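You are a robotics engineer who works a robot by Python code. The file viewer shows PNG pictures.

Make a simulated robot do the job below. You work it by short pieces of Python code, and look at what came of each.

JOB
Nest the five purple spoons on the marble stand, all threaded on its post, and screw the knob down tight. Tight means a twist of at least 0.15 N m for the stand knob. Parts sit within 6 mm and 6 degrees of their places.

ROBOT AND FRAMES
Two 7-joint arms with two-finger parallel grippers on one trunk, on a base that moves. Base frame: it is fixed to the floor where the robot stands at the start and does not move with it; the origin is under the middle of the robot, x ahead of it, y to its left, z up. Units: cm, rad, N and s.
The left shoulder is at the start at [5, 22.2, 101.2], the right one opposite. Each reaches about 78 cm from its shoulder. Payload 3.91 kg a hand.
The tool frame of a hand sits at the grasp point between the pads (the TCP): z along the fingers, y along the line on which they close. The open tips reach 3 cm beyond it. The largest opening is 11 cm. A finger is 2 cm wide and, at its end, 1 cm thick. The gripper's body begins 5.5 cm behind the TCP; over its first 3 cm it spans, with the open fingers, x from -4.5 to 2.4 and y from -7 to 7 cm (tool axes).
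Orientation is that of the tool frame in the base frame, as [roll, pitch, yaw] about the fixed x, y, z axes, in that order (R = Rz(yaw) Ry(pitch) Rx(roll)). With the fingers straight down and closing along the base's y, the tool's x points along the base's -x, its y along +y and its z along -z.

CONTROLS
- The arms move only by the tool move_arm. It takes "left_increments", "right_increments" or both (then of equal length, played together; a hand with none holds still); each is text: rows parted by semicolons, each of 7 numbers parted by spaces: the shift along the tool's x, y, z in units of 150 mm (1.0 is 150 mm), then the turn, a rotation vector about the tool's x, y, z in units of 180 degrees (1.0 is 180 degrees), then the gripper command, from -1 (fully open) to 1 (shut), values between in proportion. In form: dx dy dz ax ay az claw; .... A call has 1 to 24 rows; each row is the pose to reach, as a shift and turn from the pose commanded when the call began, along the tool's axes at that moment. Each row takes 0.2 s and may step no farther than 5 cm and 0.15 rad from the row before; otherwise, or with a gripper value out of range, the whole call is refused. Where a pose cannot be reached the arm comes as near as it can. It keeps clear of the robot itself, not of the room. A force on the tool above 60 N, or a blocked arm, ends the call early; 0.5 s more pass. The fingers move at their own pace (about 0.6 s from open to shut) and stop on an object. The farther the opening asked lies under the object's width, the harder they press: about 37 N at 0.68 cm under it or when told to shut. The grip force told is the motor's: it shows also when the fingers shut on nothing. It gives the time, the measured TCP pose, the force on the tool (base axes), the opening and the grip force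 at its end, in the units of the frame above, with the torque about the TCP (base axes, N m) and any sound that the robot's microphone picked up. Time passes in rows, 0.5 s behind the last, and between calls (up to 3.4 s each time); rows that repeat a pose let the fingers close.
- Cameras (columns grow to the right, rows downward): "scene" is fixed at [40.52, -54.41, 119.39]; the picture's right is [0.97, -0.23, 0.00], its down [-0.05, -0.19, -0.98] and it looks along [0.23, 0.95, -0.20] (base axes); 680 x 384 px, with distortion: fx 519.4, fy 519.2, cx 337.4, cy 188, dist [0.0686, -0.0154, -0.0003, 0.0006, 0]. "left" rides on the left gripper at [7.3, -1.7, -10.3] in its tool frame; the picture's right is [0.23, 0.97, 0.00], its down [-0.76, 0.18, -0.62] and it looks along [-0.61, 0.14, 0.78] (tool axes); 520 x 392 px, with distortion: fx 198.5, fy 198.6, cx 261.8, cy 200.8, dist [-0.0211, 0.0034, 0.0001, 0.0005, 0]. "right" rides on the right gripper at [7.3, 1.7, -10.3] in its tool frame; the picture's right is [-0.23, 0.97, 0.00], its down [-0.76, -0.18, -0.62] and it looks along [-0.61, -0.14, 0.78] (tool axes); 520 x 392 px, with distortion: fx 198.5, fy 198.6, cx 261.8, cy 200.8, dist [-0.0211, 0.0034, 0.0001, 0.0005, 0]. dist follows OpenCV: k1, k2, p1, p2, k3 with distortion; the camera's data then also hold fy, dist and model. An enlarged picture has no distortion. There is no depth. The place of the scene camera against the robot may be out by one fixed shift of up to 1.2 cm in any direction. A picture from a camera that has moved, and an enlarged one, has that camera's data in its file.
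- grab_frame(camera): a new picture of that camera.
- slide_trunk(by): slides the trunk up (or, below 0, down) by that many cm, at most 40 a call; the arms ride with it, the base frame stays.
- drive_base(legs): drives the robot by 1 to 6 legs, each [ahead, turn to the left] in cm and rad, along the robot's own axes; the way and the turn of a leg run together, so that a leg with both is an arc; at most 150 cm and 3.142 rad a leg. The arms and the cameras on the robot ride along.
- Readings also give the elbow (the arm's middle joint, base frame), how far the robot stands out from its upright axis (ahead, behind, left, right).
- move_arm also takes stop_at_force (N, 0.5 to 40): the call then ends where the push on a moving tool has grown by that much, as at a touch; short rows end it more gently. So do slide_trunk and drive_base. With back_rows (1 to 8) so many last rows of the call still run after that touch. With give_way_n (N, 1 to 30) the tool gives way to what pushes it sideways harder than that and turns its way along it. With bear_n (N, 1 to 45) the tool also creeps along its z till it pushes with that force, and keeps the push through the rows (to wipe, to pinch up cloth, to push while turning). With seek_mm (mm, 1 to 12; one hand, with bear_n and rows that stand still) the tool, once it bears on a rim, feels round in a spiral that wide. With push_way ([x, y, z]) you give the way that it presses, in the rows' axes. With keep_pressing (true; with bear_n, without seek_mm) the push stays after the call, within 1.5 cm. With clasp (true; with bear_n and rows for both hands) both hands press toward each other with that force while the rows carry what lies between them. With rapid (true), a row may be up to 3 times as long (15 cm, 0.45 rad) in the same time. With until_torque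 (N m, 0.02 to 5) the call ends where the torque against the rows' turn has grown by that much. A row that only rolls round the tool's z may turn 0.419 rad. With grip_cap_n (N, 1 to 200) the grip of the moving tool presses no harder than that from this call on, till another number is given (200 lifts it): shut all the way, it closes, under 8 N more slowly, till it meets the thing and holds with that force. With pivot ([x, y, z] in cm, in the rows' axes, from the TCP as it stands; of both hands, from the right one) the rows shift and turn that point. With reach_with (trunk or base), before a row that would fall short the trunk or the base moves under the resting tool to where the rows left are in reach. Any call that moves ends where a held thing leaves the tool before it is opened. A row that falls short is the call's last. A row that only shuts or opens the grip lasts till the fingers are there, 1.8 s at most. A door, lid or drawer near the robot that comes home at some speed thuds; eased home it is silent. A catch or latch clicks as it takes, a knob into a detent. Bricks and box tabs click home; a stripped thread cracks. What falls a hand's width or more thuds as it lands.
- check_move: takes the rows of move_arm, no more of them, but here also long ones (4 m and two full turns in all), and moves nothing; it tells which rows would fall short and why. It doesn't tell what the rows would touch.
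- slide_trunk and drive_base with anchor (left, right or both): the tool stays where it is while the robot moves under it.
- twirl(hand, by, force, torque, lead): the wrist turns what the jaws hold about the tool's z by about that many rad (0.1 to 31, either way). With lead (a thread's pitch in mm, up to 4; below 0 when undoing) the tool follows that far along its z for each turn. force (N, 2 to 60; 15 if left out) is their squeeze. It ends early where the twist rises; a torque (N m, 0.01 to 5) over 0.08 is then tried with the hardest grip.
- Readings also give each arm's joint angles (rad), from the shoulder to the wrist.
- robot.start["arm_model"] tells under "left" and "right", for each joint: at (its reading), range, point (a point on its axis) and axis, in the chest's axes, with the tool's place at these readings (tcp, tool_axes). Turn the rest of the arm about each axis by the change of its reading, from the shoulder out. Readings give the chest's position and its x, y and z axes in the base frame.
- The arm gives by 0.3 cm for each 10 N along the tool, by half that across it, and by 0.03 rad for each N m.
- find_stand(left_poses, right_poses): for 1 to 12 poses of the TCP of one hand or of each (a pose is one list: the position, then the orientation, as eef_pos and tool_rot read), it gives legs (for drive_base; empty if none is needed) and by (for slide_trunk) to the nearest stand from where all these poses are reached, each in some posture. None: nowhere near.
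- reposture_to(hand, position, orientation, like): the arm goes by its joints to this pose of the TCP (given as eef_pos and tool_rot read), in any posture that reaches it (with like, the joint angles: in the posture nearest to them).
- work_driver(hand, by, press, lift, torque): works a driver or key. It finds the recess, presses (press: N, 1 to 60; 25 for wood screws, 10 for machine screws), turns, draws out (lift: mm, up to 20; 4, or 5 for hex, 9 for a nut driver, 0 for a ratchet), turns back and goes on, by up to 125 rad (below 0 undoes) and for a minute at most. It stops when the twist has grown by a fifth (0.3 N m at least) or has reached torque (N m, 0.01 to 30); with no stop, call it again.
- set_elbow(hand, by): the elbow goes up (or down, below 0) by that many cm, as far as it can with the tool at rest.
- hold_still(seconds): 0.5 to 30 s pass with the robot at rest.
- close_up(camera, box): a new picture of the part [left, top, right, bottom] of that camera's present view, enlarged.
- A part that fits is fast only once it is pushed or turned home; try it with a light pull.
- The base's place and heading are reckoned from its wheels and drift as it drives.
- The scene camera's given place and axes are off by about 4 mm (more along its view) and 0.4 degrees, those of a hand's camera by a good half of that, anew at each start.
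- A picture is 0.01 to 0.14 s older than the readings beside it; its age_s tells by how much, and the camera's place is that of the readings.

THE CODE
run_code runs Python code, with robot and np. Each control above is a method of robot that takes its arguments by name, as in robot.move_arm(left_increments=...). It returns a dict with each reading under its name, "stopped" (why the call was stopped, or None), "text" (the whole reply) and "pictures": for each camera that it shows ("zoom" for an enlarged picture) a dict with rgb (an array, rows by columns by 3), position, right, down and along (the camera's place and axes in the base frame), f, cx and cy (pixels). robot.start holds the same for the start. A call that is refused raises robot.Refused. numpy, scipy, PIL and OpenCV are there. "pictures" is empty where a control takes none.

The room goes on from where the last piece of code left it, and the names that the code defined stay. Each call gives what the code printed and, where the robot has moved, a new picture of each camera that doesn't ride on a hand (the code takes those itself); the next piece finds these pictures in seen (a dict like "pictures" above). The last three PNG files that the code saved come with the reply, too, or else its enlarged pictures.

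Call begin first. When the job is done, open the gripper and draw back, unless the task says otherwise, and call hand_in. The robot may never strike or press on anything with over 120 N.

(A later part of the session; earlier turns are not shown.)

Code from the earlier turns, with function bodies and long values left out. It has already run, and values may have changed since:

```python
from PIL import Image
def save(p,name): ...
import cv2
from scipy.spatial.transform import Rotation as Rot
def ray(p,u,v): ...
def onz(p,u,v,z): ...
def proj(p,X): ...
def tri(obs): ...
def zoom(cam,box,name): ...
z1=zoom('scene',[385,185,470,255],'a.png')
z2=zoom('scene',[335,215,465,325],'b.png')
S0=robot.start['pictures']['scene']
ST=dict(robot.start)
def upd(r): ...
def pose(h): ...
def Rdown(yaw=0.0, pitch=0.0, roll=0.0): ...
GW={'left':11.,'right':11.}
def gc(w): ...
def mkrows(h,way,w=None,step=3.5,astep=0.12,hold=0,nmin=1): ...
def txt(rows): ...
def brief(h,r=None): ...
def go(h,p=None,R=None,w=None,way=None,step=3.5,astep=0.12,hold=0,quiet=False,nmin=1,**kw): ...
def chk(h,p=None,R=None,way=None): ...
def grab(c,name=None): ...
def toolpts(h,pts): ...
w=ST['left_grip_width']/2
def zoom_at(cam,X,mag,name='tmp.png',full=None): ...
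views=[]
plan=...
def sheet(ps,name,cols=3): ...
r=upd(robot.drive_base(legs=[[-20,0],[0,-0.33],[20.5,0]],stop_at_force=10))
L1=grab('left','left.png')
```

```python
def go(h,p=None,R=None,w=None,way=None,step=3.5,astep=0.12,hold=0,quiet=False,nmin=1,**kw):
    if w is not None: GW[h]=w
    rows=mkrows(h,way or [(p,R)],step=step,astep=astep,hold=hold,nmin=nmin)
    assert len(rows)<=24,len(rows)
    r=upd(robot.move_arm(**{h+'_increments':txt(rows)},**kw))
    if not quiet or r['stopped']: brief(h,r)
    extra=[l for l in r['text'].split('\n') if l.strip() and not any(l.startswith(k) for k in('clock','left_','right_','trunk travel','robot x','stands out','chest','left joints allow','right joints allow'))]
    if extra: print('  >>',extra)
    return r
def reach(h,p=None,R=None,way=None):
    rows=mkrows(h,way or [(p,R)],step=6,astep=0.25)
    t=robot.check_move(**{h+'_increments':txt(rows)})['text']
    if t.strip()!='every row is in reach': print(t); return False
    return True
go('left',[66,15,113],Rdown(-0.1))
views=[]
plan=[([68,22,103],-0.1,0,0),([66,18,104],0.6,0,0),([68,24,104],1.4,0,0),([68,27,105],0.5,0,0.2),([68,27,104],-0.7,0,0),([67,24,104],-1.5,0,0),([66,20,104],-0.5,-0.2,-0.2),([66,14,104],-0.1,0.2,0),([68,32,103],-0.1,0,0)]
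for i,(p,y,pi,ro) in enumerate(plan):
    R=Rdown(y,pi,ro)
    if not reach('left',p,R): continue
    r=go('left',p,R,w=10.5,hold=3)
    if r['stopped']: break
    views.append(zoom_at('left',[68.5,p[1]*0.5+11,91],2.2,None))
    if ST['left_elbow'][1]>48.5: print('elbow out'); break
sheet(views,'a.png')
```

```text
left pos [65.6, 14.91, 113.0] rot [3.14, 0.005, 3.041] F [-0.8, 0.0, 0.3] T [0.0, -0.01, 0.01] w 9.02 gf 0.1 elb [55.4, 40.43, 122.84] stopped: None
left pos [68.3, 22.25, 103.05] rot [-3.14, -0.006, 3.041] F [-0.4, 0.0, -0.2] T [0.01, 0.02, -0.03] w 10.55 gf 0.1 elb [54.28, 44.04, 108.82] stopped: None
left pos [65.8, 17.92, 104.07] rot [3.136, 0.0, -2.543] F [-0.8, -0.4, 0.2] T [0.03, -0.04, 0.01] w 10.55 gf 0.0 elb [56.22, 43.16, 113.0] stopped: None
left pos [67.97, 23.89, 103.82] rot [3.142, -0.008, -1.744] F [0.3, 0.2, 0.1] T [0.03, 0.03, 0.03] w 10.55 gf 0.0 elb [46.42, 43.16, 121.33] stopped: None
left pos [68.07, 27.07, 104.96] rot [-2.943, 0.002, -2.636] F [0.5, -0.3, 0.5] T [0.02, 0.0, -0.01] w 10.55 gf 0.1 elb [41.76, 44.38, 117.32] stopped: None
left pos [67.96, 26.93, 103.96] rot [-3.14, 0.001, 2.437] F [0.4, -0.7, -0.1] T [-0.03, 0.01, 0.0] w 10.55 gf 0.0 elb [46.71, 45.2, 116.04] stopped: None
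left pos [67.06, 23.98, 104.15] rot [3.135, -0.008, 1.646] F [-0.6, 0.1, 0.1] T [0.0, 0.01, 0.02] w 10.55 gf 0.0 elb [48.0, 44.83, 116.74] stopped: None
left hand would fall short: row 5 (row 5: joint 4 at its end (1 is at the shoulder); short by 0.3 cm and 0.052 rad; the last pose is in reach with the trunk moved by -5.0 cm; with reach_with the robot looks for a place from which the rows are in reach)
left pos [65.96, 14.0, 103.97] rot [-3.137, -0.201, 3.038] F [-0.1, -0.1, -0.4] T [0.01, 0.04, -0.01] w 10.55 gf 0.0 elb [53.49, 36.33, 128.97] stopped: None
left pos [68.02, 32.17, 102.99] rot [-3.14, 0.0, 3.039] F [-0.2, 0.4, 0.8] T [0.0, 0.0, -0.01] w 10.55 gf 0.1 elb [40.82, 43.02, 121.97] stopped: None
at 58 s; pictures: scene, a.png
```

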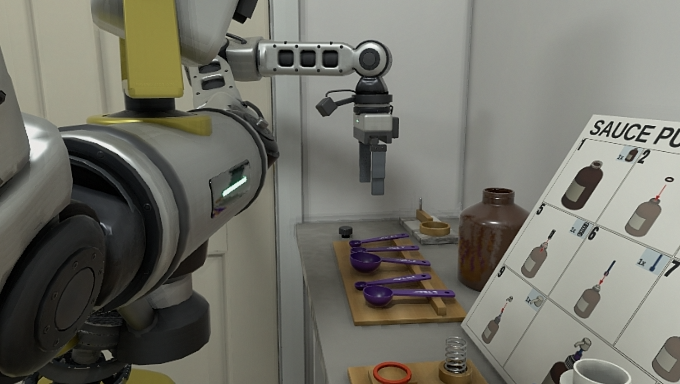

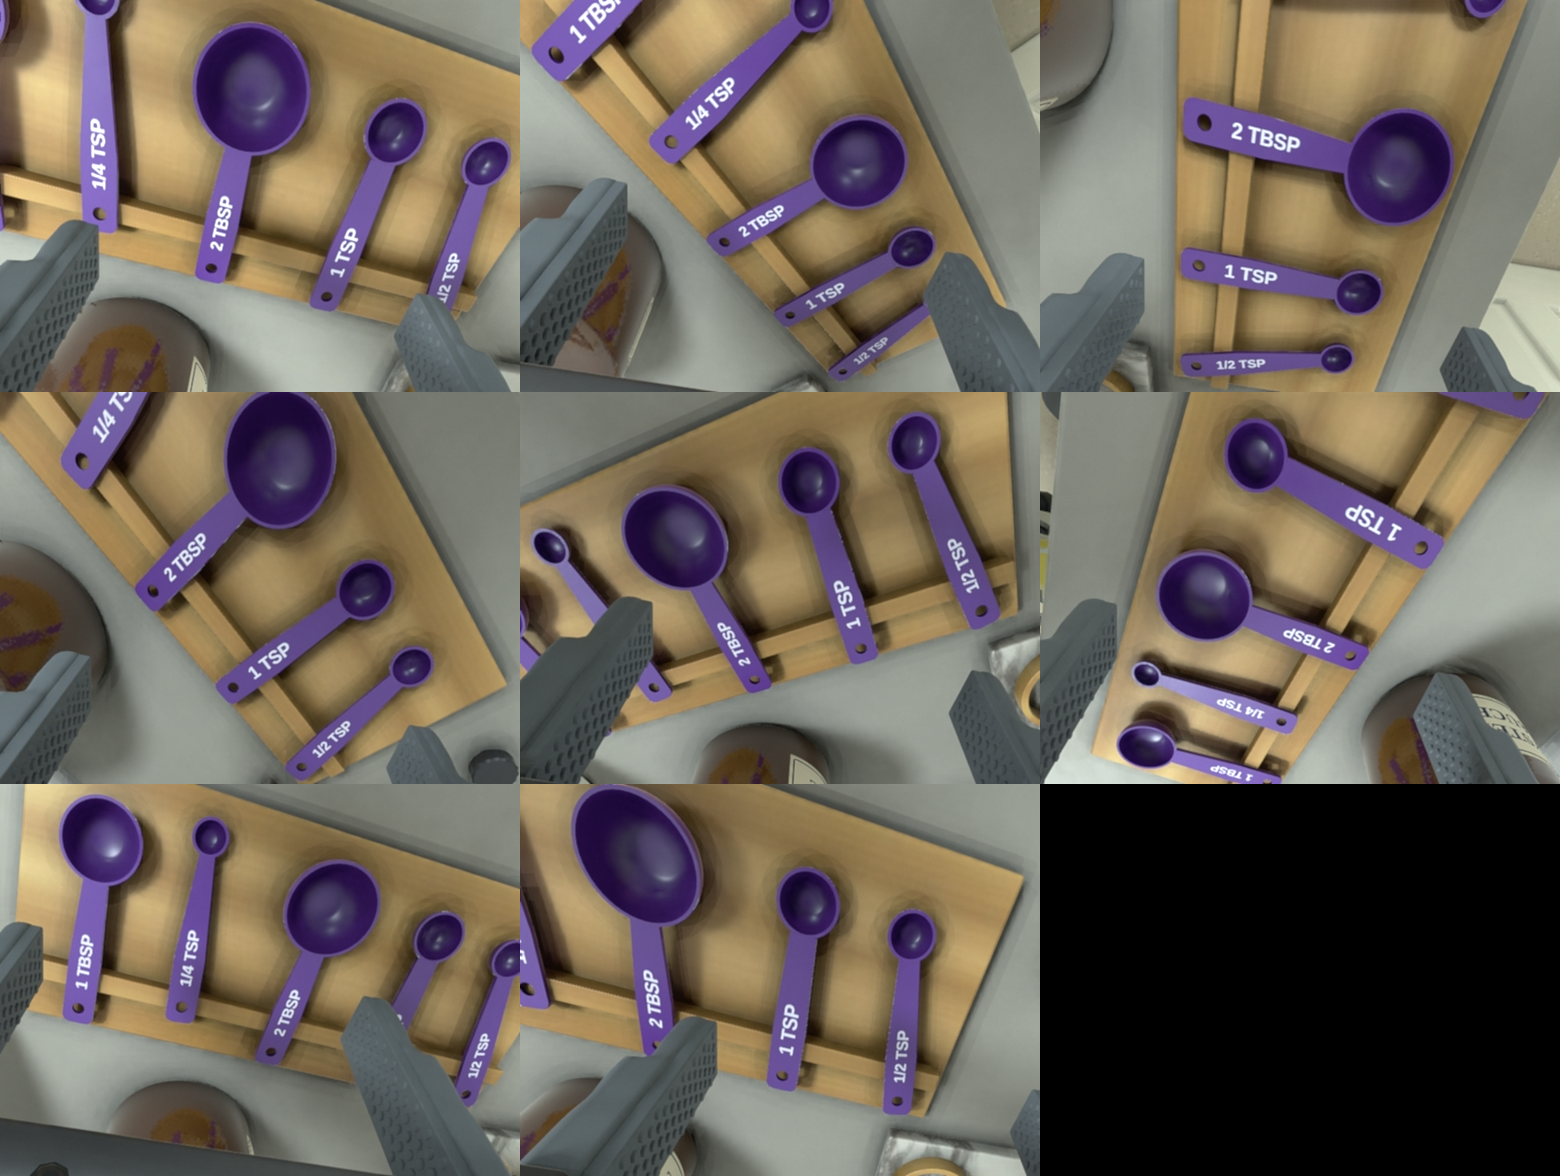

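```python
from scipy.optimize import least_squares
from scipy.ndimage import map_coordinates, gaussian_filter
names=['2TB','1TB','1TS','half','quart']
HO={'quart':{0:(99,214),1:(151,141),3:(82,69),4:(134,295),5:(241,328),6:(181,222)},
'2TB':{0:(211,268),1:(204,242),2:(164,122),3:(154,199),4:(234,287),5:(310,263),6:(271,268)},
'1TS':{0:(326,296),1:(270,314),2:(158,266),3:(233,295),4:(341,256),5:(381,155),7:(262,291)},
'half':{1:(321,371),2:(153,366),3:(301,374),4:(461,218),6:(467,310),7:(378,316)},
'1TB':{1:(35,52),6:(78,223)}}
BO={'2TB':{0:(251,88),1:(339,162),2:(358,167),4:(155,145),5:(165,205),6:(331,124)},
'1TS':{0:(395,131),1:(391,247),2:(319,292),3:(365,197),4:(289,90),5:(215,64),6:(439,152),7:(288,117)},
'half':{0:(486,162),2:(296,358),3:(411,275),4:(394,50),7:(392,150)},
'quart':{4:(31,154),5:(106,282),6:(210,52)},'1TB':{5:(106,355),6:(101,55)}}
for n in names:
    print(n,tri([(views[i],*uv) for i,uv in HO[n].items()]),tri([(views[i],*uv) for i,uv in BO[n].items()]))
def cam_corr(p,m,e=None):
    # m: mount correction (shift, rotvec in tool axes); e: pose error of this view in tool axes
    tp,tR=p['tool']; C=np.array([p['right'],p['down'],p['along']]).T
    c=tR.T@(np.array(p['position'])-tp)+m[:3]; Ct=Rot.from_rotvec(m[3:6]).as_matrix()@tR.T@C
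    if e is not None: tp=tp+tR@e[:3]; tR=tR@Rot.from_rotvec(e[3:]).as_matrix()
    q=dict(p); q['position']=tp+tR@c; W=tR@Ct; q['right'],q['down'],q['along']=W.T
    return q
def pj(p,X):
    c=(np.atleast_2d(X)-p['position'])@np.array([p['right'],p['down'],p['along']]).T
    return c[:,:2]/c[:,2:]*p['f']+[p['cx'],p['cy']]
def f0(x):
    m=x[:6]; E=x[6:6+48].reshape(8,6); X=x[54:].reshape(5,2,3); res=[]
    V=[cam_corr(v,m,E[i]) for i,v in enumerate(views)]
    for k,n in enumerate(names):
        for j,D in enumerate((HO,BO)):
            for i,uv in D[n].items(): res+=list((pj(V[i],X[k,j])[0]-uv)/(0.7 if j==0 else 1.5))
    res+=list(m[:3]/0.25)+list(m[3:]/0.005)+list((E/[.05,.05,.05,.002,.002,.002]).ravel())
    return np.array(res)
X0=np.array([[tri([(views[i],*uv) for i,uv in D[n].items()])[0] for D in(HO,BO)] for n in names])
s=least_squares(f0,np.r_[np.zeros(54),X0.ravel()],x_scale='jac'); print(s.cost,len(s.fun)); M0=s.x[:6]; E0=s.x[6:54].reshape(8,6); X1=s.x[54:].reshape(5,2,3)
print(M0[:3],M0[3:]*1000); print(E0*[1,1,1,1000,1000,1000])
for n,x in zip(names,X1): print(n,x[0],x[1],np.linalg.norm(x[0]-x[1]))
print(np.sqrt(np.diag(np.linalg.inv(s.jac.T@s.jac)))[:6])
```

```text
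2TB (array([73.161, 19.8  , 90.581]), [0.18, 0.18, 0.14, 0.24, 0.14, 0.24, 0.21]) (array([63.696, 21.132, 91.363]), [0.2, 0.17, 0.12, 0.17, 0.13, 0.17])
1TB (array([71.268,  7.401, 91.06 ]), [0.02, 0.02]) (array([61.815,  8.7  , 91.021]), [0.17, 0.17])
1TS (array([74.073, 26.955, 90.817]), [0.24, 0.1, 0.23, 0.19, 0.09, 0.18, 0.12]) (array([64.646, 28.273, 90.524]), [0.2, 0.15, 0.12, 0.19, 0.1, 0.2, 0.17, 0.12])
half (array([75.144, 34.219, 90.734]), [0.12, 0.28, 0.18, 0.21, 0.07, 0.16]) (array([65.506, 33.469, 90.188]), [0.19, 0.17, 0.21, 0.12, 0.14])
quart (array([70.527, 13.633, 90.739]), [0.15, 0.16, 0.16, 0.07, 0.25, 0.19]) (array([60.977, 14.22 , 89.971]), [0.04, 0.18, 0.22])
29.038221344624695 158
[-0.034  0.039  0.536] [-4.447  2.979 -1.859]
[[-0.     0.083 -0.027 -2.188 -0.083  0.236]
 [ 0.055 -0.037  0.022  0.195  1.022  0.252]
 [-0.042  0.028  0.046 -1.089  0.308 -1.146]
 [-0.005 -0.091 -0.016  2.073 -0.674  0.35 ]
 [-0.028 -0.026 -0.023  0.35  -0.526  0.227]
 [ 0.002  0.005 -0.017 -0.27  -0.428 -0.698]
 [ 0.015  0.003  0.036  1.159  0.618  0.23 ]
 [ 0.002  0.037 -0.    -1.01   0.042  0.281]]
2TB [73.112 19.901 90.043] [63.645 21.225 90.811] 9.589374779096495
1TB [73.037  6.537 86.031] [61.836  8.811 90.43 ] 12.246996049994674
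1TS [74.061 27.062 90.242] [64.607 28.369 89.982] 9.547137377987658
half [75.037 34.301 90.197] [65.459 33.558 89.712] 9.61822813637707
quart [70.541 13.728 90.139] [61.03  14.34  89.417] 9.558333869189577
[0.086 0.086 0.191 0.003 0.003 0.004]
at 58 s; pictures: none, as the robot has not moved
```

```python
sv=[]
for p,y in [([76,38,104],0.6),([82,41,103],1.47),([83,45,101.5],1.47),([84,44,104],2.0)]:
    R=Rdown(y)
    if not reach('left',p,R): break
    r=go('left',p,R,w=6,hold=3,stop_at_force=None) if False else go('left',p,R,w=6,hold=3)
    if r['stopped']: break
    sv.append(zoom_at('left',[82.6,42,92],2.2,None))
    if len(sv)==3: zs=zoom('scene',[370,90,500,250],'b.png'); grab('left','left.png')
sheet(sv,'a.png',2); print(ST['left_joint angles'])
```

```text
left pos [75.96, 37.97, 104.11] rot [3.141, 0.004, -2.542] F [0.1, 0.5, 0.5] T [-0.01, 0.04, 0.0] w 5.93 gf 0.2 elb [47.31, 42.91, 122.37] stopped: None
left pos [81.97, 40.91, 102.89] rot [3.136, -0.006, -1.667] F [0.0, -0.4, -0.4] T [0.01, -0.04, 0.0] w 5.93 gf 0.0 elb [53.16, 40.84, 123.14] stopped: None
left pos [83.05, 45.06, 101.57] rot [3.138, 0.006, -1.67] F [-0.2, 1.0, 0.1] T [-0.02, -0.01, -0.02] w 5.93 gf 0.1 elb [54.33, 41.41, 121.73] stopped: None
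left pos [84.06, 44.07, 104.12] rot [3.14, -0.002, -1.146] F [0.3, 0.7, 0.3] T [0.01, 0.0, 0.04] w 5.93 gf 0.0 elb [55.5, 39.58, 123.56] stopped: None
[-0.086, 2.11, -0.223, 1.203, 2.19, -1.499, 1.892]
at 65 s; pictures: scene, b.png, left.png, a.png
```

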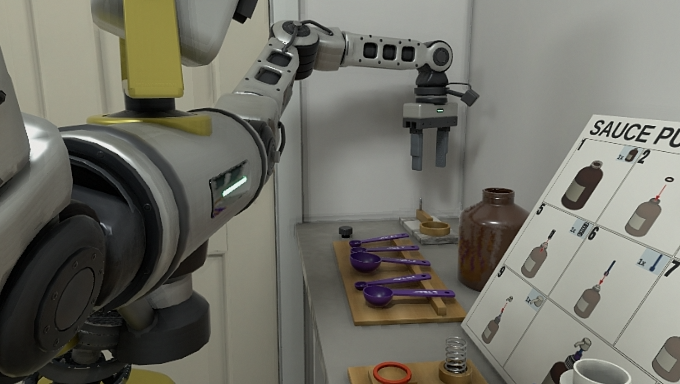

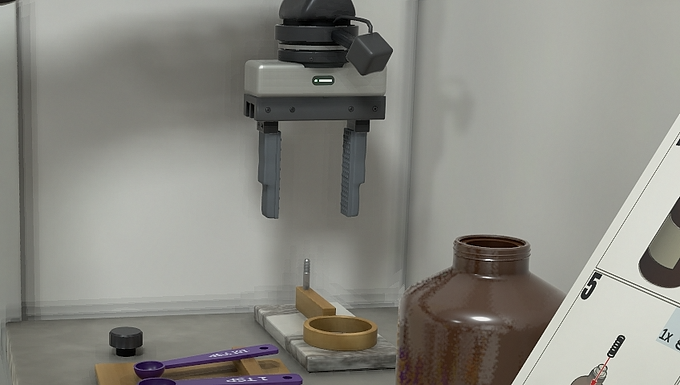

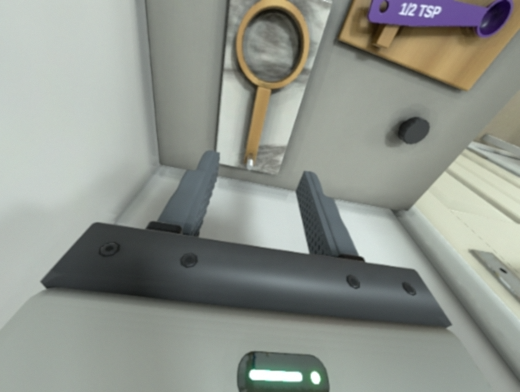

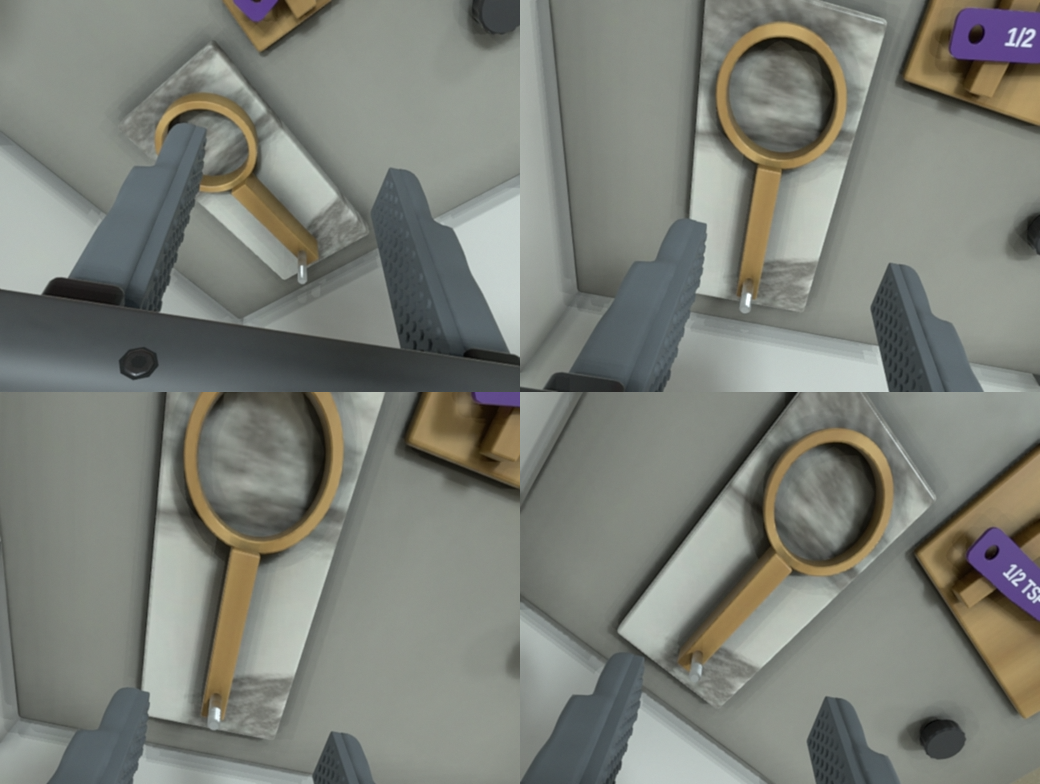

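```python
M=M0.copy()
def cc(p): return cam_corr(p,M)
print('post',tri([(cc(v),*uv) for v,uv in zip(sv,[(303,279),(225,307),(215,331),(177,281)])]))
print('ring',tri([(cc(sv[1]),261,95),(cc(sv[3]),308,110),(cc(sv[0]),205,143)]))
print('marble corner',tri([(cc(sv[1]),366,19),(cc(sv[3]),415,104),(cc(sv[0]),213,44)]))
pv=[]
pv.append(zoom_at('left',[83.3,46.4,93.5],6,None))
for p,y in [([83.3,47,100],1.47),([80.5,42,99.5],1.47),([82,45,100],0.5)]:
    R=Rdown(y)
    r=go('left',p,R,w=6,hold=3)
    pv.append(zoom_at('left',[83.3,46.4,93.5],6,None))
sheet(pv,'a.png',2)
```

```text
post (array([83.747, 47.214, 93.944]), [0.15, 0.02, 0.05, 0.1])
ring (array([82.944, 37.601, 90.073]), [0.05, 0.05, 0.08])
marble corner (array([78.604, 34.181, 89.021]), [0.09, 0.12, 0.18])
left pos [83.31, 46.88, 99.83] rot [-3.135, -0.002, -1.67] F [-0.6, -0.1, 0.4] T [-0.02, 0.01, 0.02] w 5.93 gf 0.1 elb [54.61, 42.0, 120.44] stopped: None
left pos [80.33, 42.16, 99.39] rot [3.139, 0.0, -1.67] F [-1.1, 0.6, -0.2] T [-0.01, -0.01, 0.01] w 5.93 gf 0.0 elb [51.9, 41.92, 122.07] stopped: None
left pos [82.07, 44.89, 100.09] rot [3.136, 0.003, -2.646] F [-0.3, 0.7, -0.9] T [0.01, 0.0, 0.01] w 5.93 gf 0.0 elb [53.22, 42.63, 118.66] stopped: None
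at 70 s; pictures: scene, a.png
```

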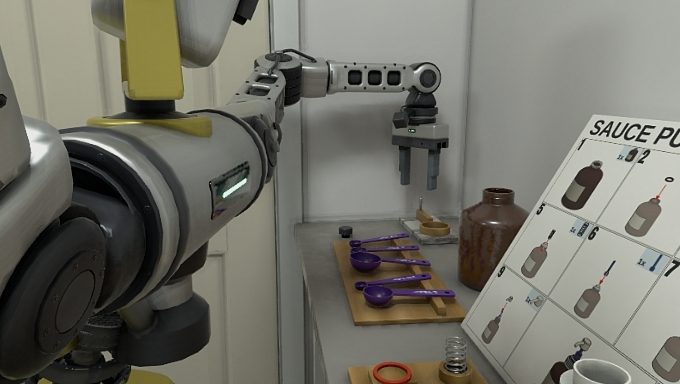

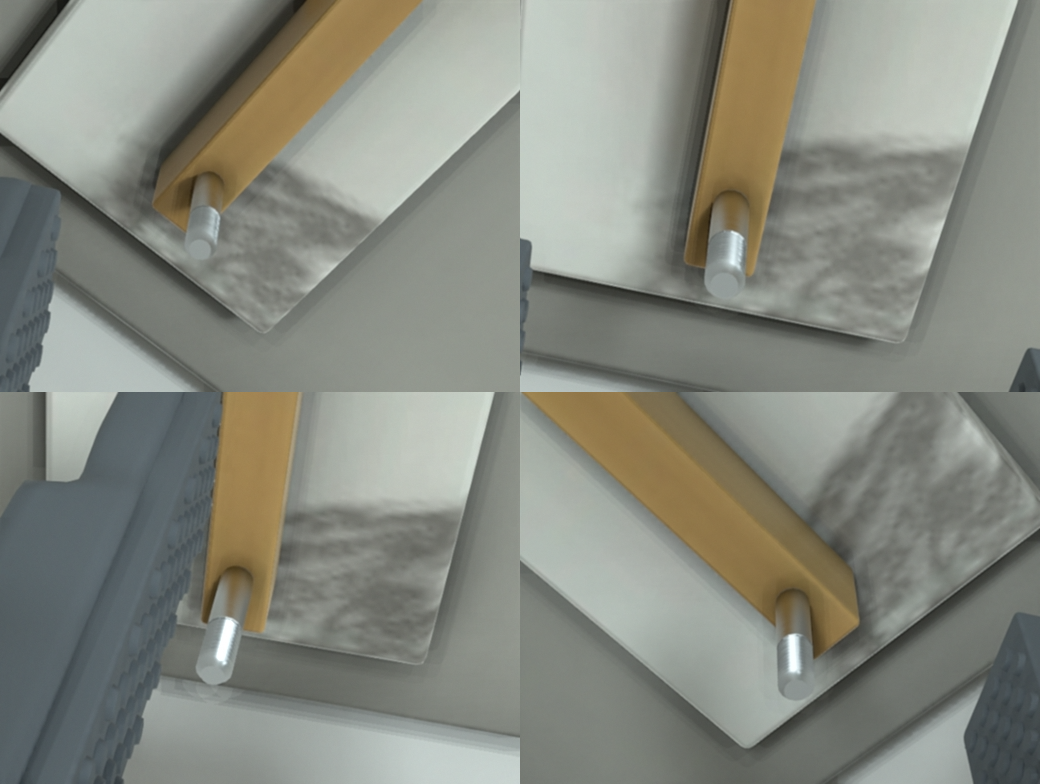

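```python
PT,e=tri([(cc(v),*uv) for v,uv in zip(pv,[(200,248),(206,286),(214,281),(276,297)])]); print('tip',PT,e)
PB,e=tri([(cc(v),*uv) for v,uv in zip(pv,[(209,187),(211,208),(235,191),(272,213)])]); print('base',PB,e)
print('post dia',np.linalg.norm(onz(cc(pv[1]),187,272,PT[2]-.15)-onz(cc(pv[1]),226,276,PT[2]-.15)))
RING=np.array([82.944,37.601,90.073]); print('stand yaw',np.arctan2(*(PB-RING)[1::-1]),np.linalg.norm((PB-RING)[:2]))
# jar
print('jar neck',tri([(z2,0,0)]*2) if False else '')
def spoonR(hole,bowl):
    x=(bowl-hole)/np.linalg.norm(bowl-hole); y=np.cross([0,0,-1.],x); y/=np.linalg.norm(y); return np.array([x,y,np.cross(x,y)]).T
Rs=spoonR(*X1[0]); print(Rot.from_matrix(Rs).as_euler('xyz'))
r=go('left',way=[([76,32,106],Rdown(0.2)),(X1[0][0]-Rs[:,2]*13,Rs)],w=4,hold=2)
grab('left','left.png'); zs=zoom('scene',[340,130,540,300],'b.png')
```

```text
tip [83.796 47.33  94.178] [0.04, 0.04, 0.08, 0.1]
base [83.806 47.312 91.571] [0.04, 0.07, 0.04, 0.1]
post dia 0.5646464097270707
stand yaw 1.482241614768935 9.749490518489857
jar neck 
[-3.142 -0.08   3.003]
left pos [74.27, 19.78, 103.19] rot [-3.137, -0.079, 3.002] F [0.9, -0.4, -0.8] T [-0.01, 0.02, -0.01] w 4.07 gf 0.0 elb [54.98, 38.95, 125.43] stopped: None
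at 73 s; pictures: scene, left.png, b.png
```

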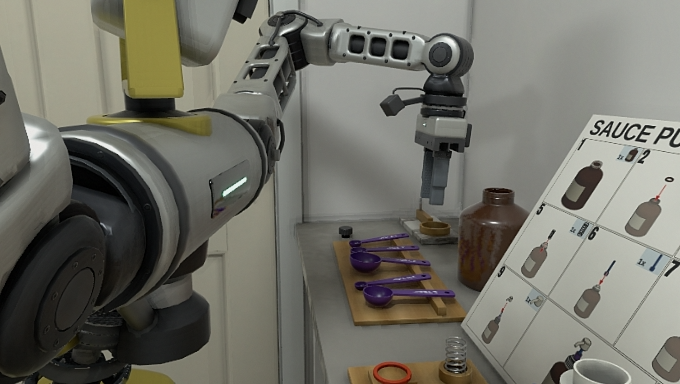

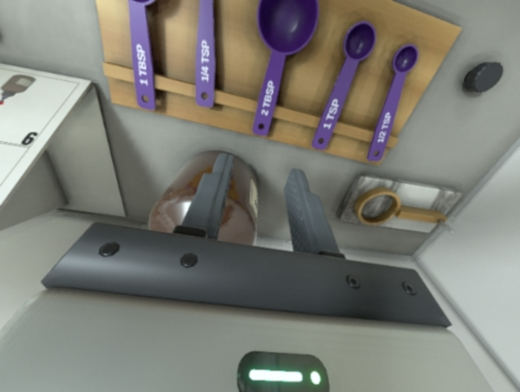

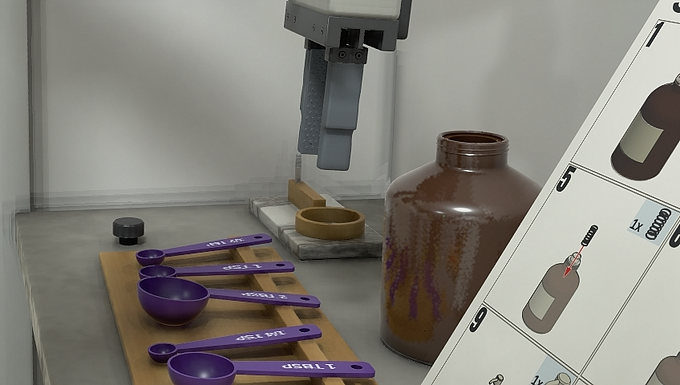

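```python
obsS=[(z1,(304,70),PT),(z1,(303,138),PB),(z1,(381,219),RING),(z1,(205,273),X1[3][0]),(z1,(259,340),X1[2][0]),(z2,(425,165),X1[0][0]),(z2,(423,213),X1[4][0]),(z2,(219,151),X1[0][1]),(z2,(203,243),X1[4][1]),(z2,(184,95),X1[3][1])]
def sc_corr(p,x):
    q=dict(p); q['position']=np.array(p['position'])+x[:3]; Rr=Rot.from_rotvec(x[3:]).as_matrix()
    for k in('right','down','along'): q[k]=Rr@np.array(p[k])
    return q
def fs(x): return np.r_[np.concatenate([(pj(sc_corr(p,x),X)[0]-uv)/2.5 for p,uv,X in obsS]),x[:3]/1.2,x[3:]/0.012]
s=least_squares(fs,np.zeros(6)); SX=s.x; print(SX,s.fun[:20]*2.5)
def sc(p): return sc_corr(p,SX)
print('1TB hole',tri([(sc(z2),503,269),(cc(views[6]),78,223),(cc(views[1]),35,52)]),'bowl',tri([(sc(z2),263,269),(cc(views[6]),101,55),(cc(views[5]),106,355)]))
Lf=grab('left'); Lf['tool']=pose('left')
pts=np.array([onz(cc(Lf),u,v,87.9) for u,v in [(180,165),(195,154),(215,150),(240,157),(253,172)]]); print(pts)
print('jar neck top',[onz(sc(zs),473,137,z) for z in(101,102,103)])
print('jar base',onz(sc(zs),381,338,87.9),onz(sc(zs),425,364,87.9))
print('poster',onz(sc(S0),461,325,87.9),onz(cc(Lf),92,82,87.9), tri([(sc(S0),594,115),(cc(L1),232,249)]))
w=ST['left_grip_width']/2
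print(pj(sc(zs),toolpts('left',[[1,-w-.5,3],[-1,-w-.5,3],[1,w+.5,3]])))
```

```text
[ 0.543 -0.577 -0.851  0.002  0.008  0.002] [-1.143 -3.67  -1.317 -6.969  0.649 15.451  2.764 -0.389  0.049 -3.703
 -2.366 -3.465 -0.134 -1.37  -1.068  2.813  1.48   0.647  0.426  0.245]
1TB hole (array([71.338,  7.453, 90.01 ]), [0.03, 0.02, 0.02]) bowl (array([61.838,  8.83 , 90.437]), [0.02, 0.02, 0.0])
[[79.755  9.208 87.9  ]
 [77.995 11.415 87.9  ]
 [77.229 14.096 87.9  ]
 [77.937 17.418 87.9  ]
 [80.019 19.316 87.9  ]]
jar neck top [array([ 85.855,  19.95 , 101.   ]), array([ 83.301,  15.677, 102.   ]), array([ 80.747,  11.405, 103.   ])]
jar base [77.333 16.204 87.9  ] [78.047 11.246 87.9  ]
Traceback (most recent call last):
  File "code21", line 14, in <module>
    print('poster',onz(sc(S0),461,325,87.9),onz(cc(Lf),92,82,87.9), tri([(sc(S0),594,115),(cc(L1),232,249)]))
                                                                                           ~~^^^^
  File "code19", line 2, in cc
    def cc(p): return cam_corr(p,M)
                      ~~~~~~~~^^^^^
  File "code17", line 17, in cam_corr
    tp,tR=p['tool']; C=np.array([p['right'],p['down'],p['along']]).T
          ~^^^^^^^^
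KeyError: 'tool'
at 73 s; pictures: none, as the robot has not moved
```

```python
X1[1]=[[71.338,7.453,90.01],[61.838,8.83,90.437]]
print('poster',onz(sc(S0),461,325,87.9),onz(cc(Lf),92,82,87.9), tri([(sc(S0),594,115),(L1,232,249)]))
def rect(p,O,ex,ey,xr,yr,s=60,grid=True):
    xs=np.arange(xr[0],xr[1],1/s); ys=np.arange(yr[0],yr[1],1/s)
    G=np.array(O)+xs[None,:,None]*np.array(ex)+ys[:,None,None]*np.array(ey)
    uv=pj(p,G.reshape(-1,3)).reshape(len(ys),len(xs),2).astype(np.float32)
    im=cv2.remap(p['rgb'],uv[...,0],uv[...,1],cv2.INTER_CUBIC)
    if grid:
        im=im.copy()
        for x in range(int(np.ceil(xr[0])),int(np.ceil(xr[1]))):
            for y in range(int(np.ceil(yr[0])),int(np.ceil(yr[1]))):
                c=(int(round((x-xr[0])*s)),int(round((y-yr[0])*s)))
                cv2.drawMarker(im,c,(255,0,0) if x==0 and y==0 else (0,255,0),cv2.MARKER_CROSS,9,1)
    return im
ims=[]
for k,vi in enumerate([2,6,2,7,0]):
    Rs=spoonR(*X1[k]); ims.append(rect(cam_corr(views[vi],M,E0[vi]),X1[k][0],Rs[:,0],Rs[:,1],(-2,13),(-1.5,1.5),70))
Image.fromarray(np.vstack(ims)).save('a.png')
```

```text
poster [70.681  1.838 87.9  ] [70.465  0.787 87.9  ] (array([ 83.56 ,  -0.923, 113.114]), [1.76, 1.76])
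at 73 s; pictures: a.png
```

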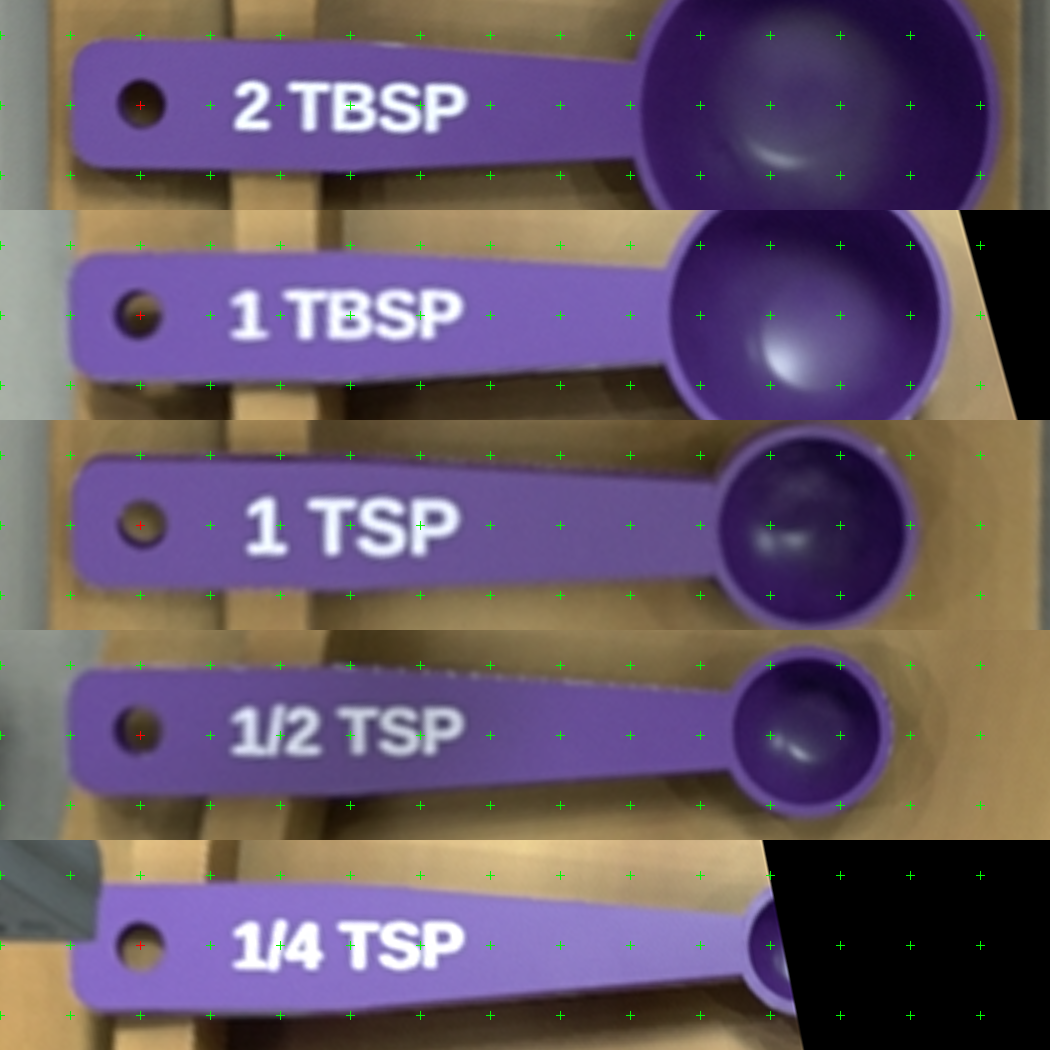

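```python
def draw_pts(p,pts,col=(255,0,0),im=None):
    im=p['rgb'].copy() if im is None else im
    for u,v in pj(p,np.array(pts,float)):
        cv2.circle(im,(int(round(u*16)),int(round(v*16))),20,col,-1,cv2.LINE_AA,4)
    return im
def circ(c,R,r,n=24):
    a=np.linspace(0,2*np.pi,n,endpoint=False); return np.array(c)+r*(np.outer(np.cos(a),R[:,0])+np.outer(np.sin(a),R[:,1]))
def outline(c,R):
    q=[[x,y,0] for x in np.arange(-0.5,3.1,0.5) for y in(-.9,.9)]+[[-1,y,0] for y in(-.4,0,.4)]+[[x,0,0] for x in(5,6,7)]
    return np.vstack([c+np.array(q)@R.T,circ(c,R,.35,12)])
def settle(h,p,R,tol=0.1,n=3,**kw):
    for i in range(n):
        pp,RR=pose(h)
        if np.linalg.norm(pp-p)<tol and np.linalg.norm(Rot.from_matrix(RR.T@R).as_rotvec())<0.008: break
        r=go(h,p,R,quiet=True,hold=1,**kw)
        if r['stopped']: break
    brief(h)
def lzoom(box,name=None):
    p=robot.close_up(camera='left',box=box)['pictures']['zoom']; p['tool']=pose('left')
    if name: save(p,name)
    return p
def szoom(X,mag=6,name=None):
    u,v=proj(sc(S0),X)[0]; bw,bh=680/mag,384/mag
    l=np.clip(u-bw/2,0,680-bw);t=np.clip(v-bh/2,0,384-bh)
    p=robot.close_up(camera='scene',box=[int(l),int(t),int(l+bw+.99),int(t+bh+.99)])['pictures']['zoom']
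    if name: save(p,name)
    return p
k=0; H=X1[k][0]; Rs=spoonR(*X1[k])
G=H-Rs@np.array([0.1,0,2.4])
go('left',G-Rs[:,2]*2.0,Rs,w=3.2,step=2.5,hold=1); settle('left',G-Rs[:,2]*2.0,Rs)
p=lzoom([205,110,325,200]); Image.fromarray(draw_pts(cc(p),outline(H,Rs))).save('a.png')
q=szoom(H+[0,0,1.5]); w=ST['left_grip_width']/2
im=draw_pts(sc(q),outline(H,Rs)); im=draw_pts(sc(q),toolpts('left',[[x,y,3] for x in(-1,1) for y in(-w,-w-1,w)]),(0,255,0),im); Image.fromarray(im).save('b.png')
```

```text
left pos [73.4, 19.79, 94.31] rot [-3.137, -0.079, 3.002] F [0.3, -0.3, 0.1] T [0.01, -0.01, -0.01] w 3.26 gf 0.0 elb [56.75, 40.12, 122.42] stopped: None
left pos [73.55, 19.98, 94.42] rot [3.139, -0.081, 3.003] F [-0.3, -0.8, 0.3] T [-0.02, -0.05, -0.02] w 3.26 gf 0.0 elb [56.51, 39.71, 122.48] stopped: None
at 76 s; pictures: scene, a.png, b.png
```

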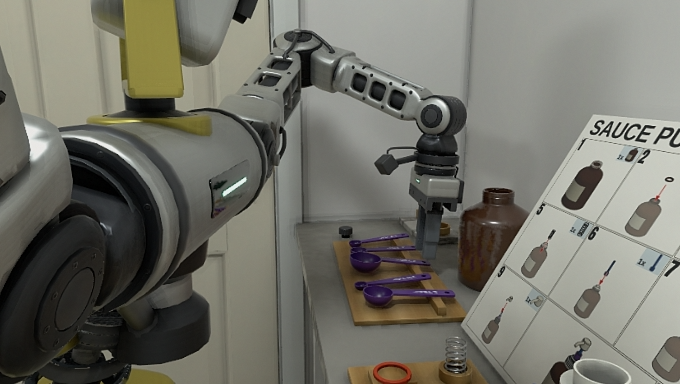

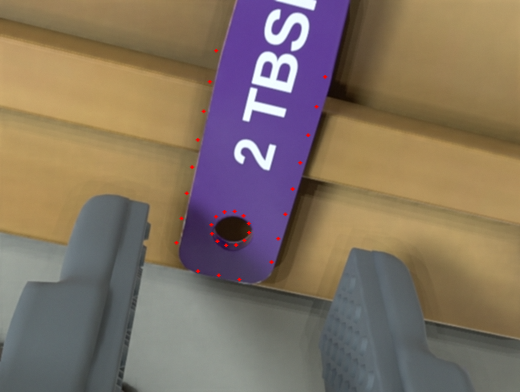

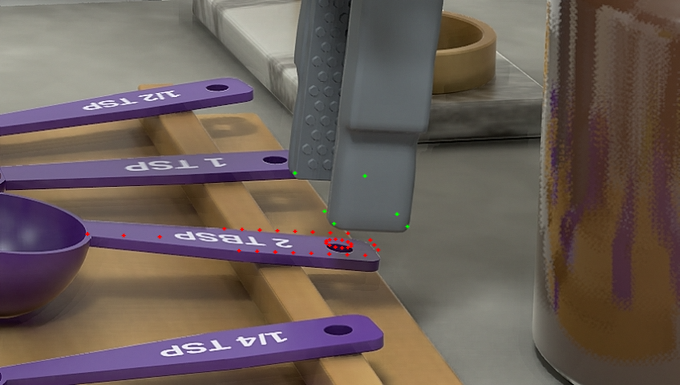

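```python
print(G)
r=go('left',G,Rs,step=0.6,hold=1,stop_at_force=4)
def look2(H,Rs):
    p=lzoom([205,125,325,215]); Image.fromarray(draw_pts(cc(p),outline(H,Rs))).save('a.png')
    q=szoom(H+[-2,0,1.]); save(q,'b.png'); return p,q
p,q=look2(H,Rs); pp,RR=pose('left'); print('hole in tool',RR.T@(H-pp))
```

```text
[73.401 19.861 92.427]
left pos [73.47, 19.8, 92.85] rot [-3.134, -0.078, 3.004] F [-0.4, 0.2, 1.5] T [-0.02, -0.09, 0.0] w 3.26 gf 0.1 elb [56.94, 39.97, 121.95] stopped: stopped in row 5 (left hand): the force on the tool changed by as much as was asked; the commanded pose now lies on the row's line, as far along as the tool got
  >> ["stopped in row 5 (left hand): the force on the tool changed by as much as was asked; the commanded pose now lies on the row's line, as far along as the tool got"]
hole in tool [0.149 0.072 2.827]
at 77 s; pictures: scene, a.png, b.png
```

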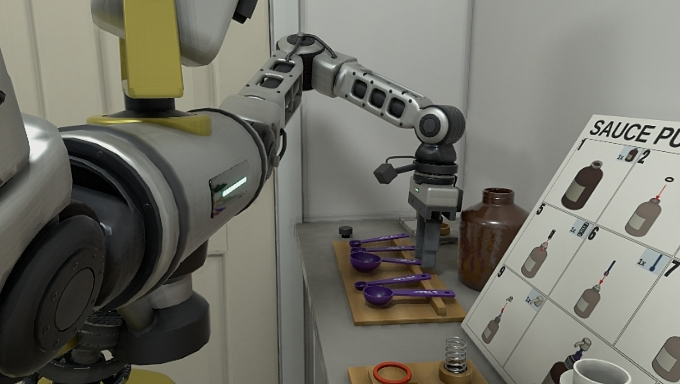

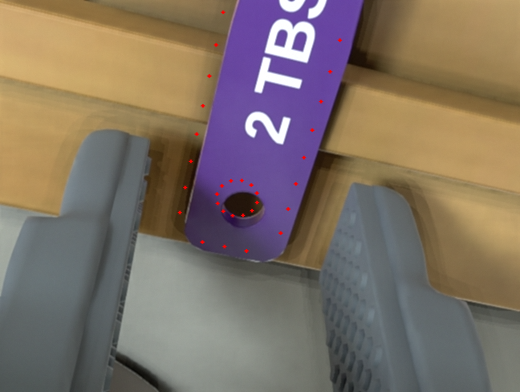

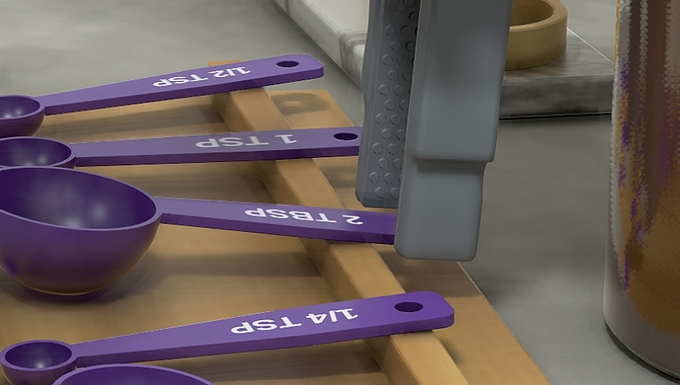

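```python
q=szoom([76,18,99],5,'a.png')
r=upd(robot.hold_still(seconds=1.5)); brief('left')
grab('left','left.png')
```

```text
left pos [73.47, 19.81, 92.85] rot [-3.137, -0.078, 3.003] F [-1.2, 0.3, 0.4] T [-0.03, -0.06, 0.02] w 3.26 gf 0.1 elb [56.94, 39.97, 121.95] stopped: None
at 79 s; pictures: scene, a.png, left.png
```

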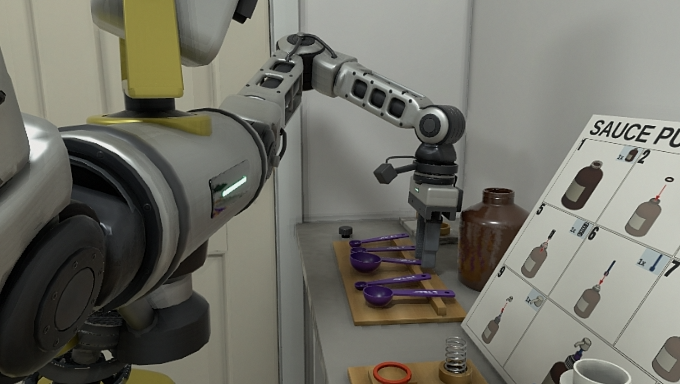

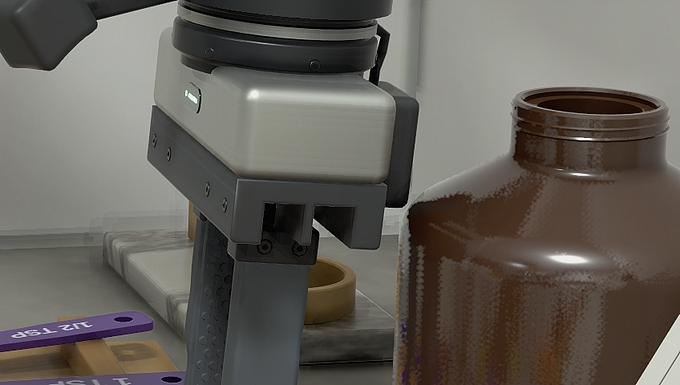

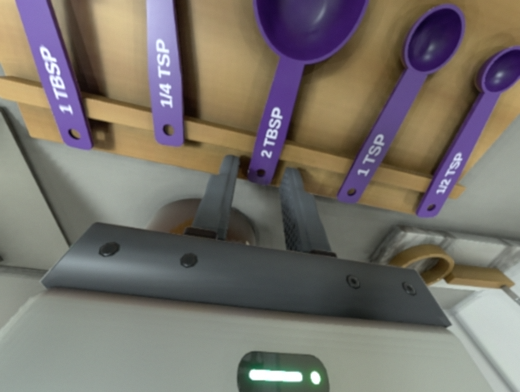

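```python
DEL=-0.15
def Ry(t): return Rot.from_euler('y',t).as_matrix()
Rg=Rs@Ry(DEL); HT=np.array([0.1,0,2.4]); G=H-Rg@HT
go('left',G+[0,0,1.2],Rg,step=1,astep=0.05,hold=1)
r=go('left',G,Rg,step=0.4,hold=1,stop_at_force=3)
p,q=look2(H,Rs); pp,RR=pose('left'); print('hole in tool',RR.T@(H-pp))
szoom([76,18,99],5,'c.png')
```

```text
left pos [72.99, 19.89, 93.79] rot [-3.139, 0.066, 3.004] F [-0.3, -0.6, 0.2] T [-0.01, -0.03, 0.02] w 3.26 gf 0.1 elb [54.18, 41.43, 121.42] stopped: None
left pos [73.03, 19.92, 92.55] rot [-3.141, 0.066, 3.004] F [-0.2, 0.5, 0.6] T [-0.01, 0.01, 0.01] w 3.26 gf 0.0 elb [55.0, 41.46, 121.28] stopped: None
hole in tool [ 0.082 -0.006  2.507]
at 81 s; pictures: scene, a.png, b.png, c.png
```

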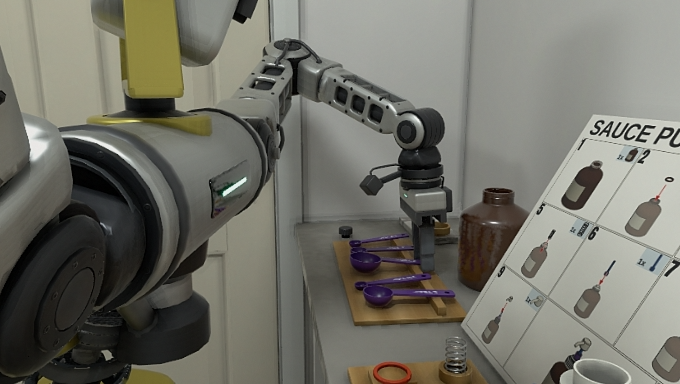

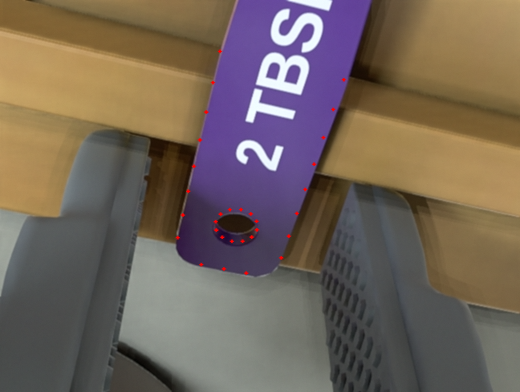

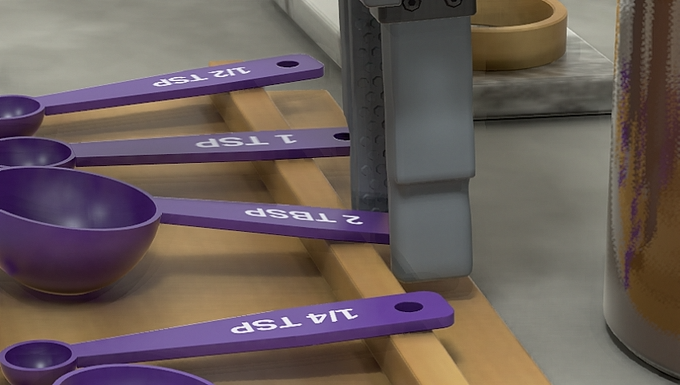

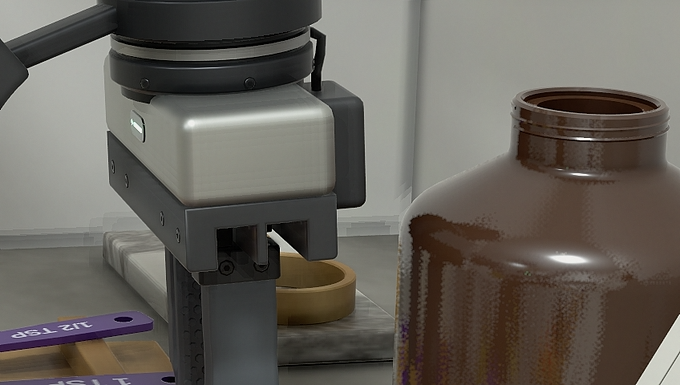

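```python
r=go('left',w=0,hold=3,grip_cap_n=20)
pa=lzoom([215,135,315,210])
pp,RR=pose('left')
r=go('left',pp+[0,0,3],RR,step=0.8,hold=1)
pb=lzoom([215,135,315,210]); sheet([pa,pb],'a.png',2)
q=szoom(H+[-4,0,2.5],5,'b.png'); grab('left','left.png')
```

```text
left pos [73.04, 19.88, 92.56] rot [3.137, 0.073, 3.002] F [0.4, 0.4, -0.3] T [0.0, 0.01, 0.01] w 1.8 gf 18.6 elb [54.9, 41.72, 121.25] stopped: None
left pos [73.21, 19.81, 95.53] rot [3.135, 0.073, 3.002] F [0.0, -0.5, 0.5] T [0.01, -0.01, -0.02] w 1.8 gf 17.7 elb [53.64, 41.15, 121.87] stopped: None
at 84 s; pictures: scene, a.png, b.png, left.png
```

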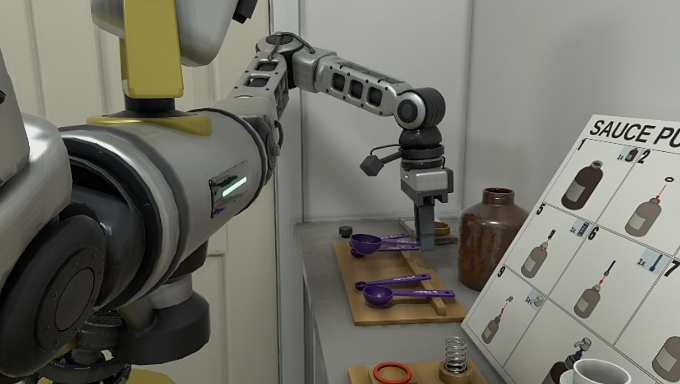

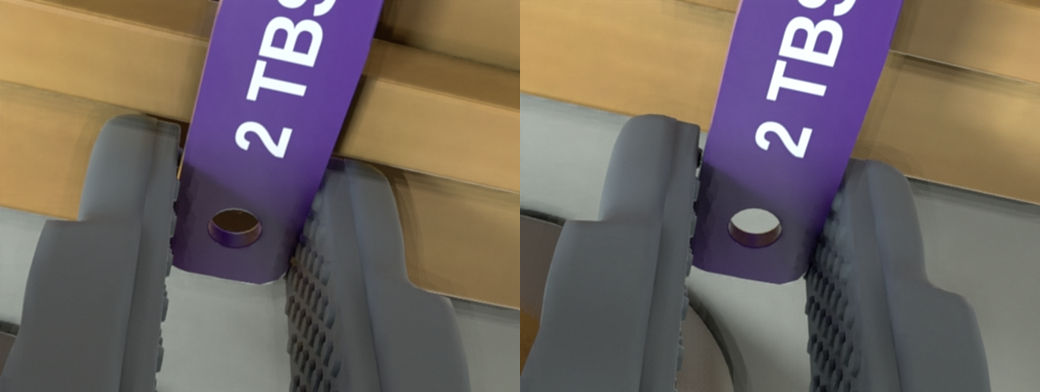

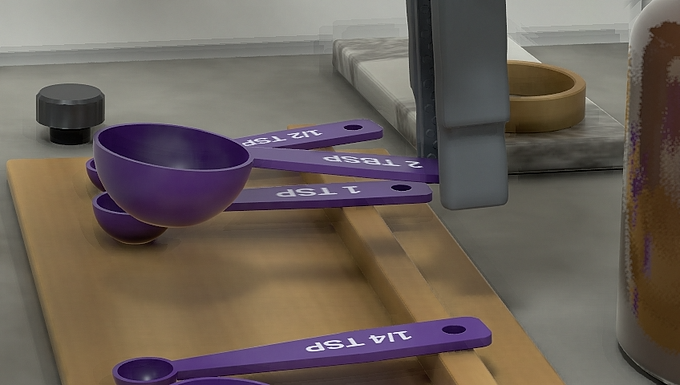

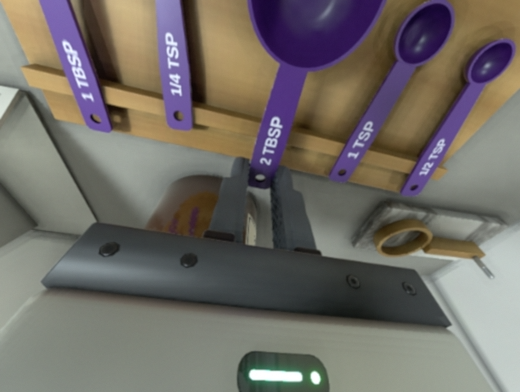

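```python
def hole_tool(p,u,v,zt):
    q=cc(p); tp,tR=p['tool']; o,d=ray(q,u,v); o=tR.T@(o-tp); d=tR.T@d
    return o+d*(zt-o[2])/d[2]
HT=hole_tool(pb,235,228,2.5); print(HT)
SY=1.482; Rst=Rdown(SY)
ims=[rect(cc(v),PB,Rst[:,0],Rst[:,1],(-1.5,13),(-1.5,1.5),70) for v in (sv[1],sv[2],sv[3])]
Image.fromarray(np.vstack(ims)).save('c.png')
Rp=Rst@Ry(DEL)
def tcp_for(hole,R): return np.array(hole)-R@HT
pp,RR=pose('left')
r=go('left',way=[([73,22,101],RR),([78,38,101.5],Rdown(0.7)@Ry(DEL)),(tcp_for(PT+[0,0,3.5],Rp),Rp)],step=2.5,astep=0.12)
r=go('left',tcp_for(PT+[0,0,1.5],Rp),Rp,step=1,hold=2)
def look3(box=[215,120,315,195]):
    p=lzoom(box); pp,RR=pose('left')
    im=draw_pts(cc(p),circ(PT,np.eye(3),.18,8)); im=draw_pts(cc(p),circ(pp+RR@HT,RR@Ry(-DEL),.35,12),(0,255,0),im)
    Image.fromarray(im).save('a.png')
    q=szoom(PT+[0,-3,-.5],6,'b.png'); print('hole-tip',pp+RR@HT-PT); return p,q
p,q=look3()
```

```text
[-0.005  0.077  2.5  ]
left pos [83.76, 46.94, 100.13] rot [3.131, 0.148, -1.661] F [0.3, -0.3, -0.6] T [-0.01, -0.01, 0.01] w 1.8 gf 17.9 elb [55.24, 40.47, 122.88] stopped: None
left pos [83.79, 47.07, 97.96] rot [-3.13, 0.147, -1.656] F [-0.4, -0.4, 1.1] T [0.01, 0.03, 0.03] w 1.8 gf 17.7 elb [55.1, 40.77, 121.72] stopped: None
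hole-tip [-0.022  0.114  1.309]
at 89 s; pictures: scene, c.png, a.png, b.png
```

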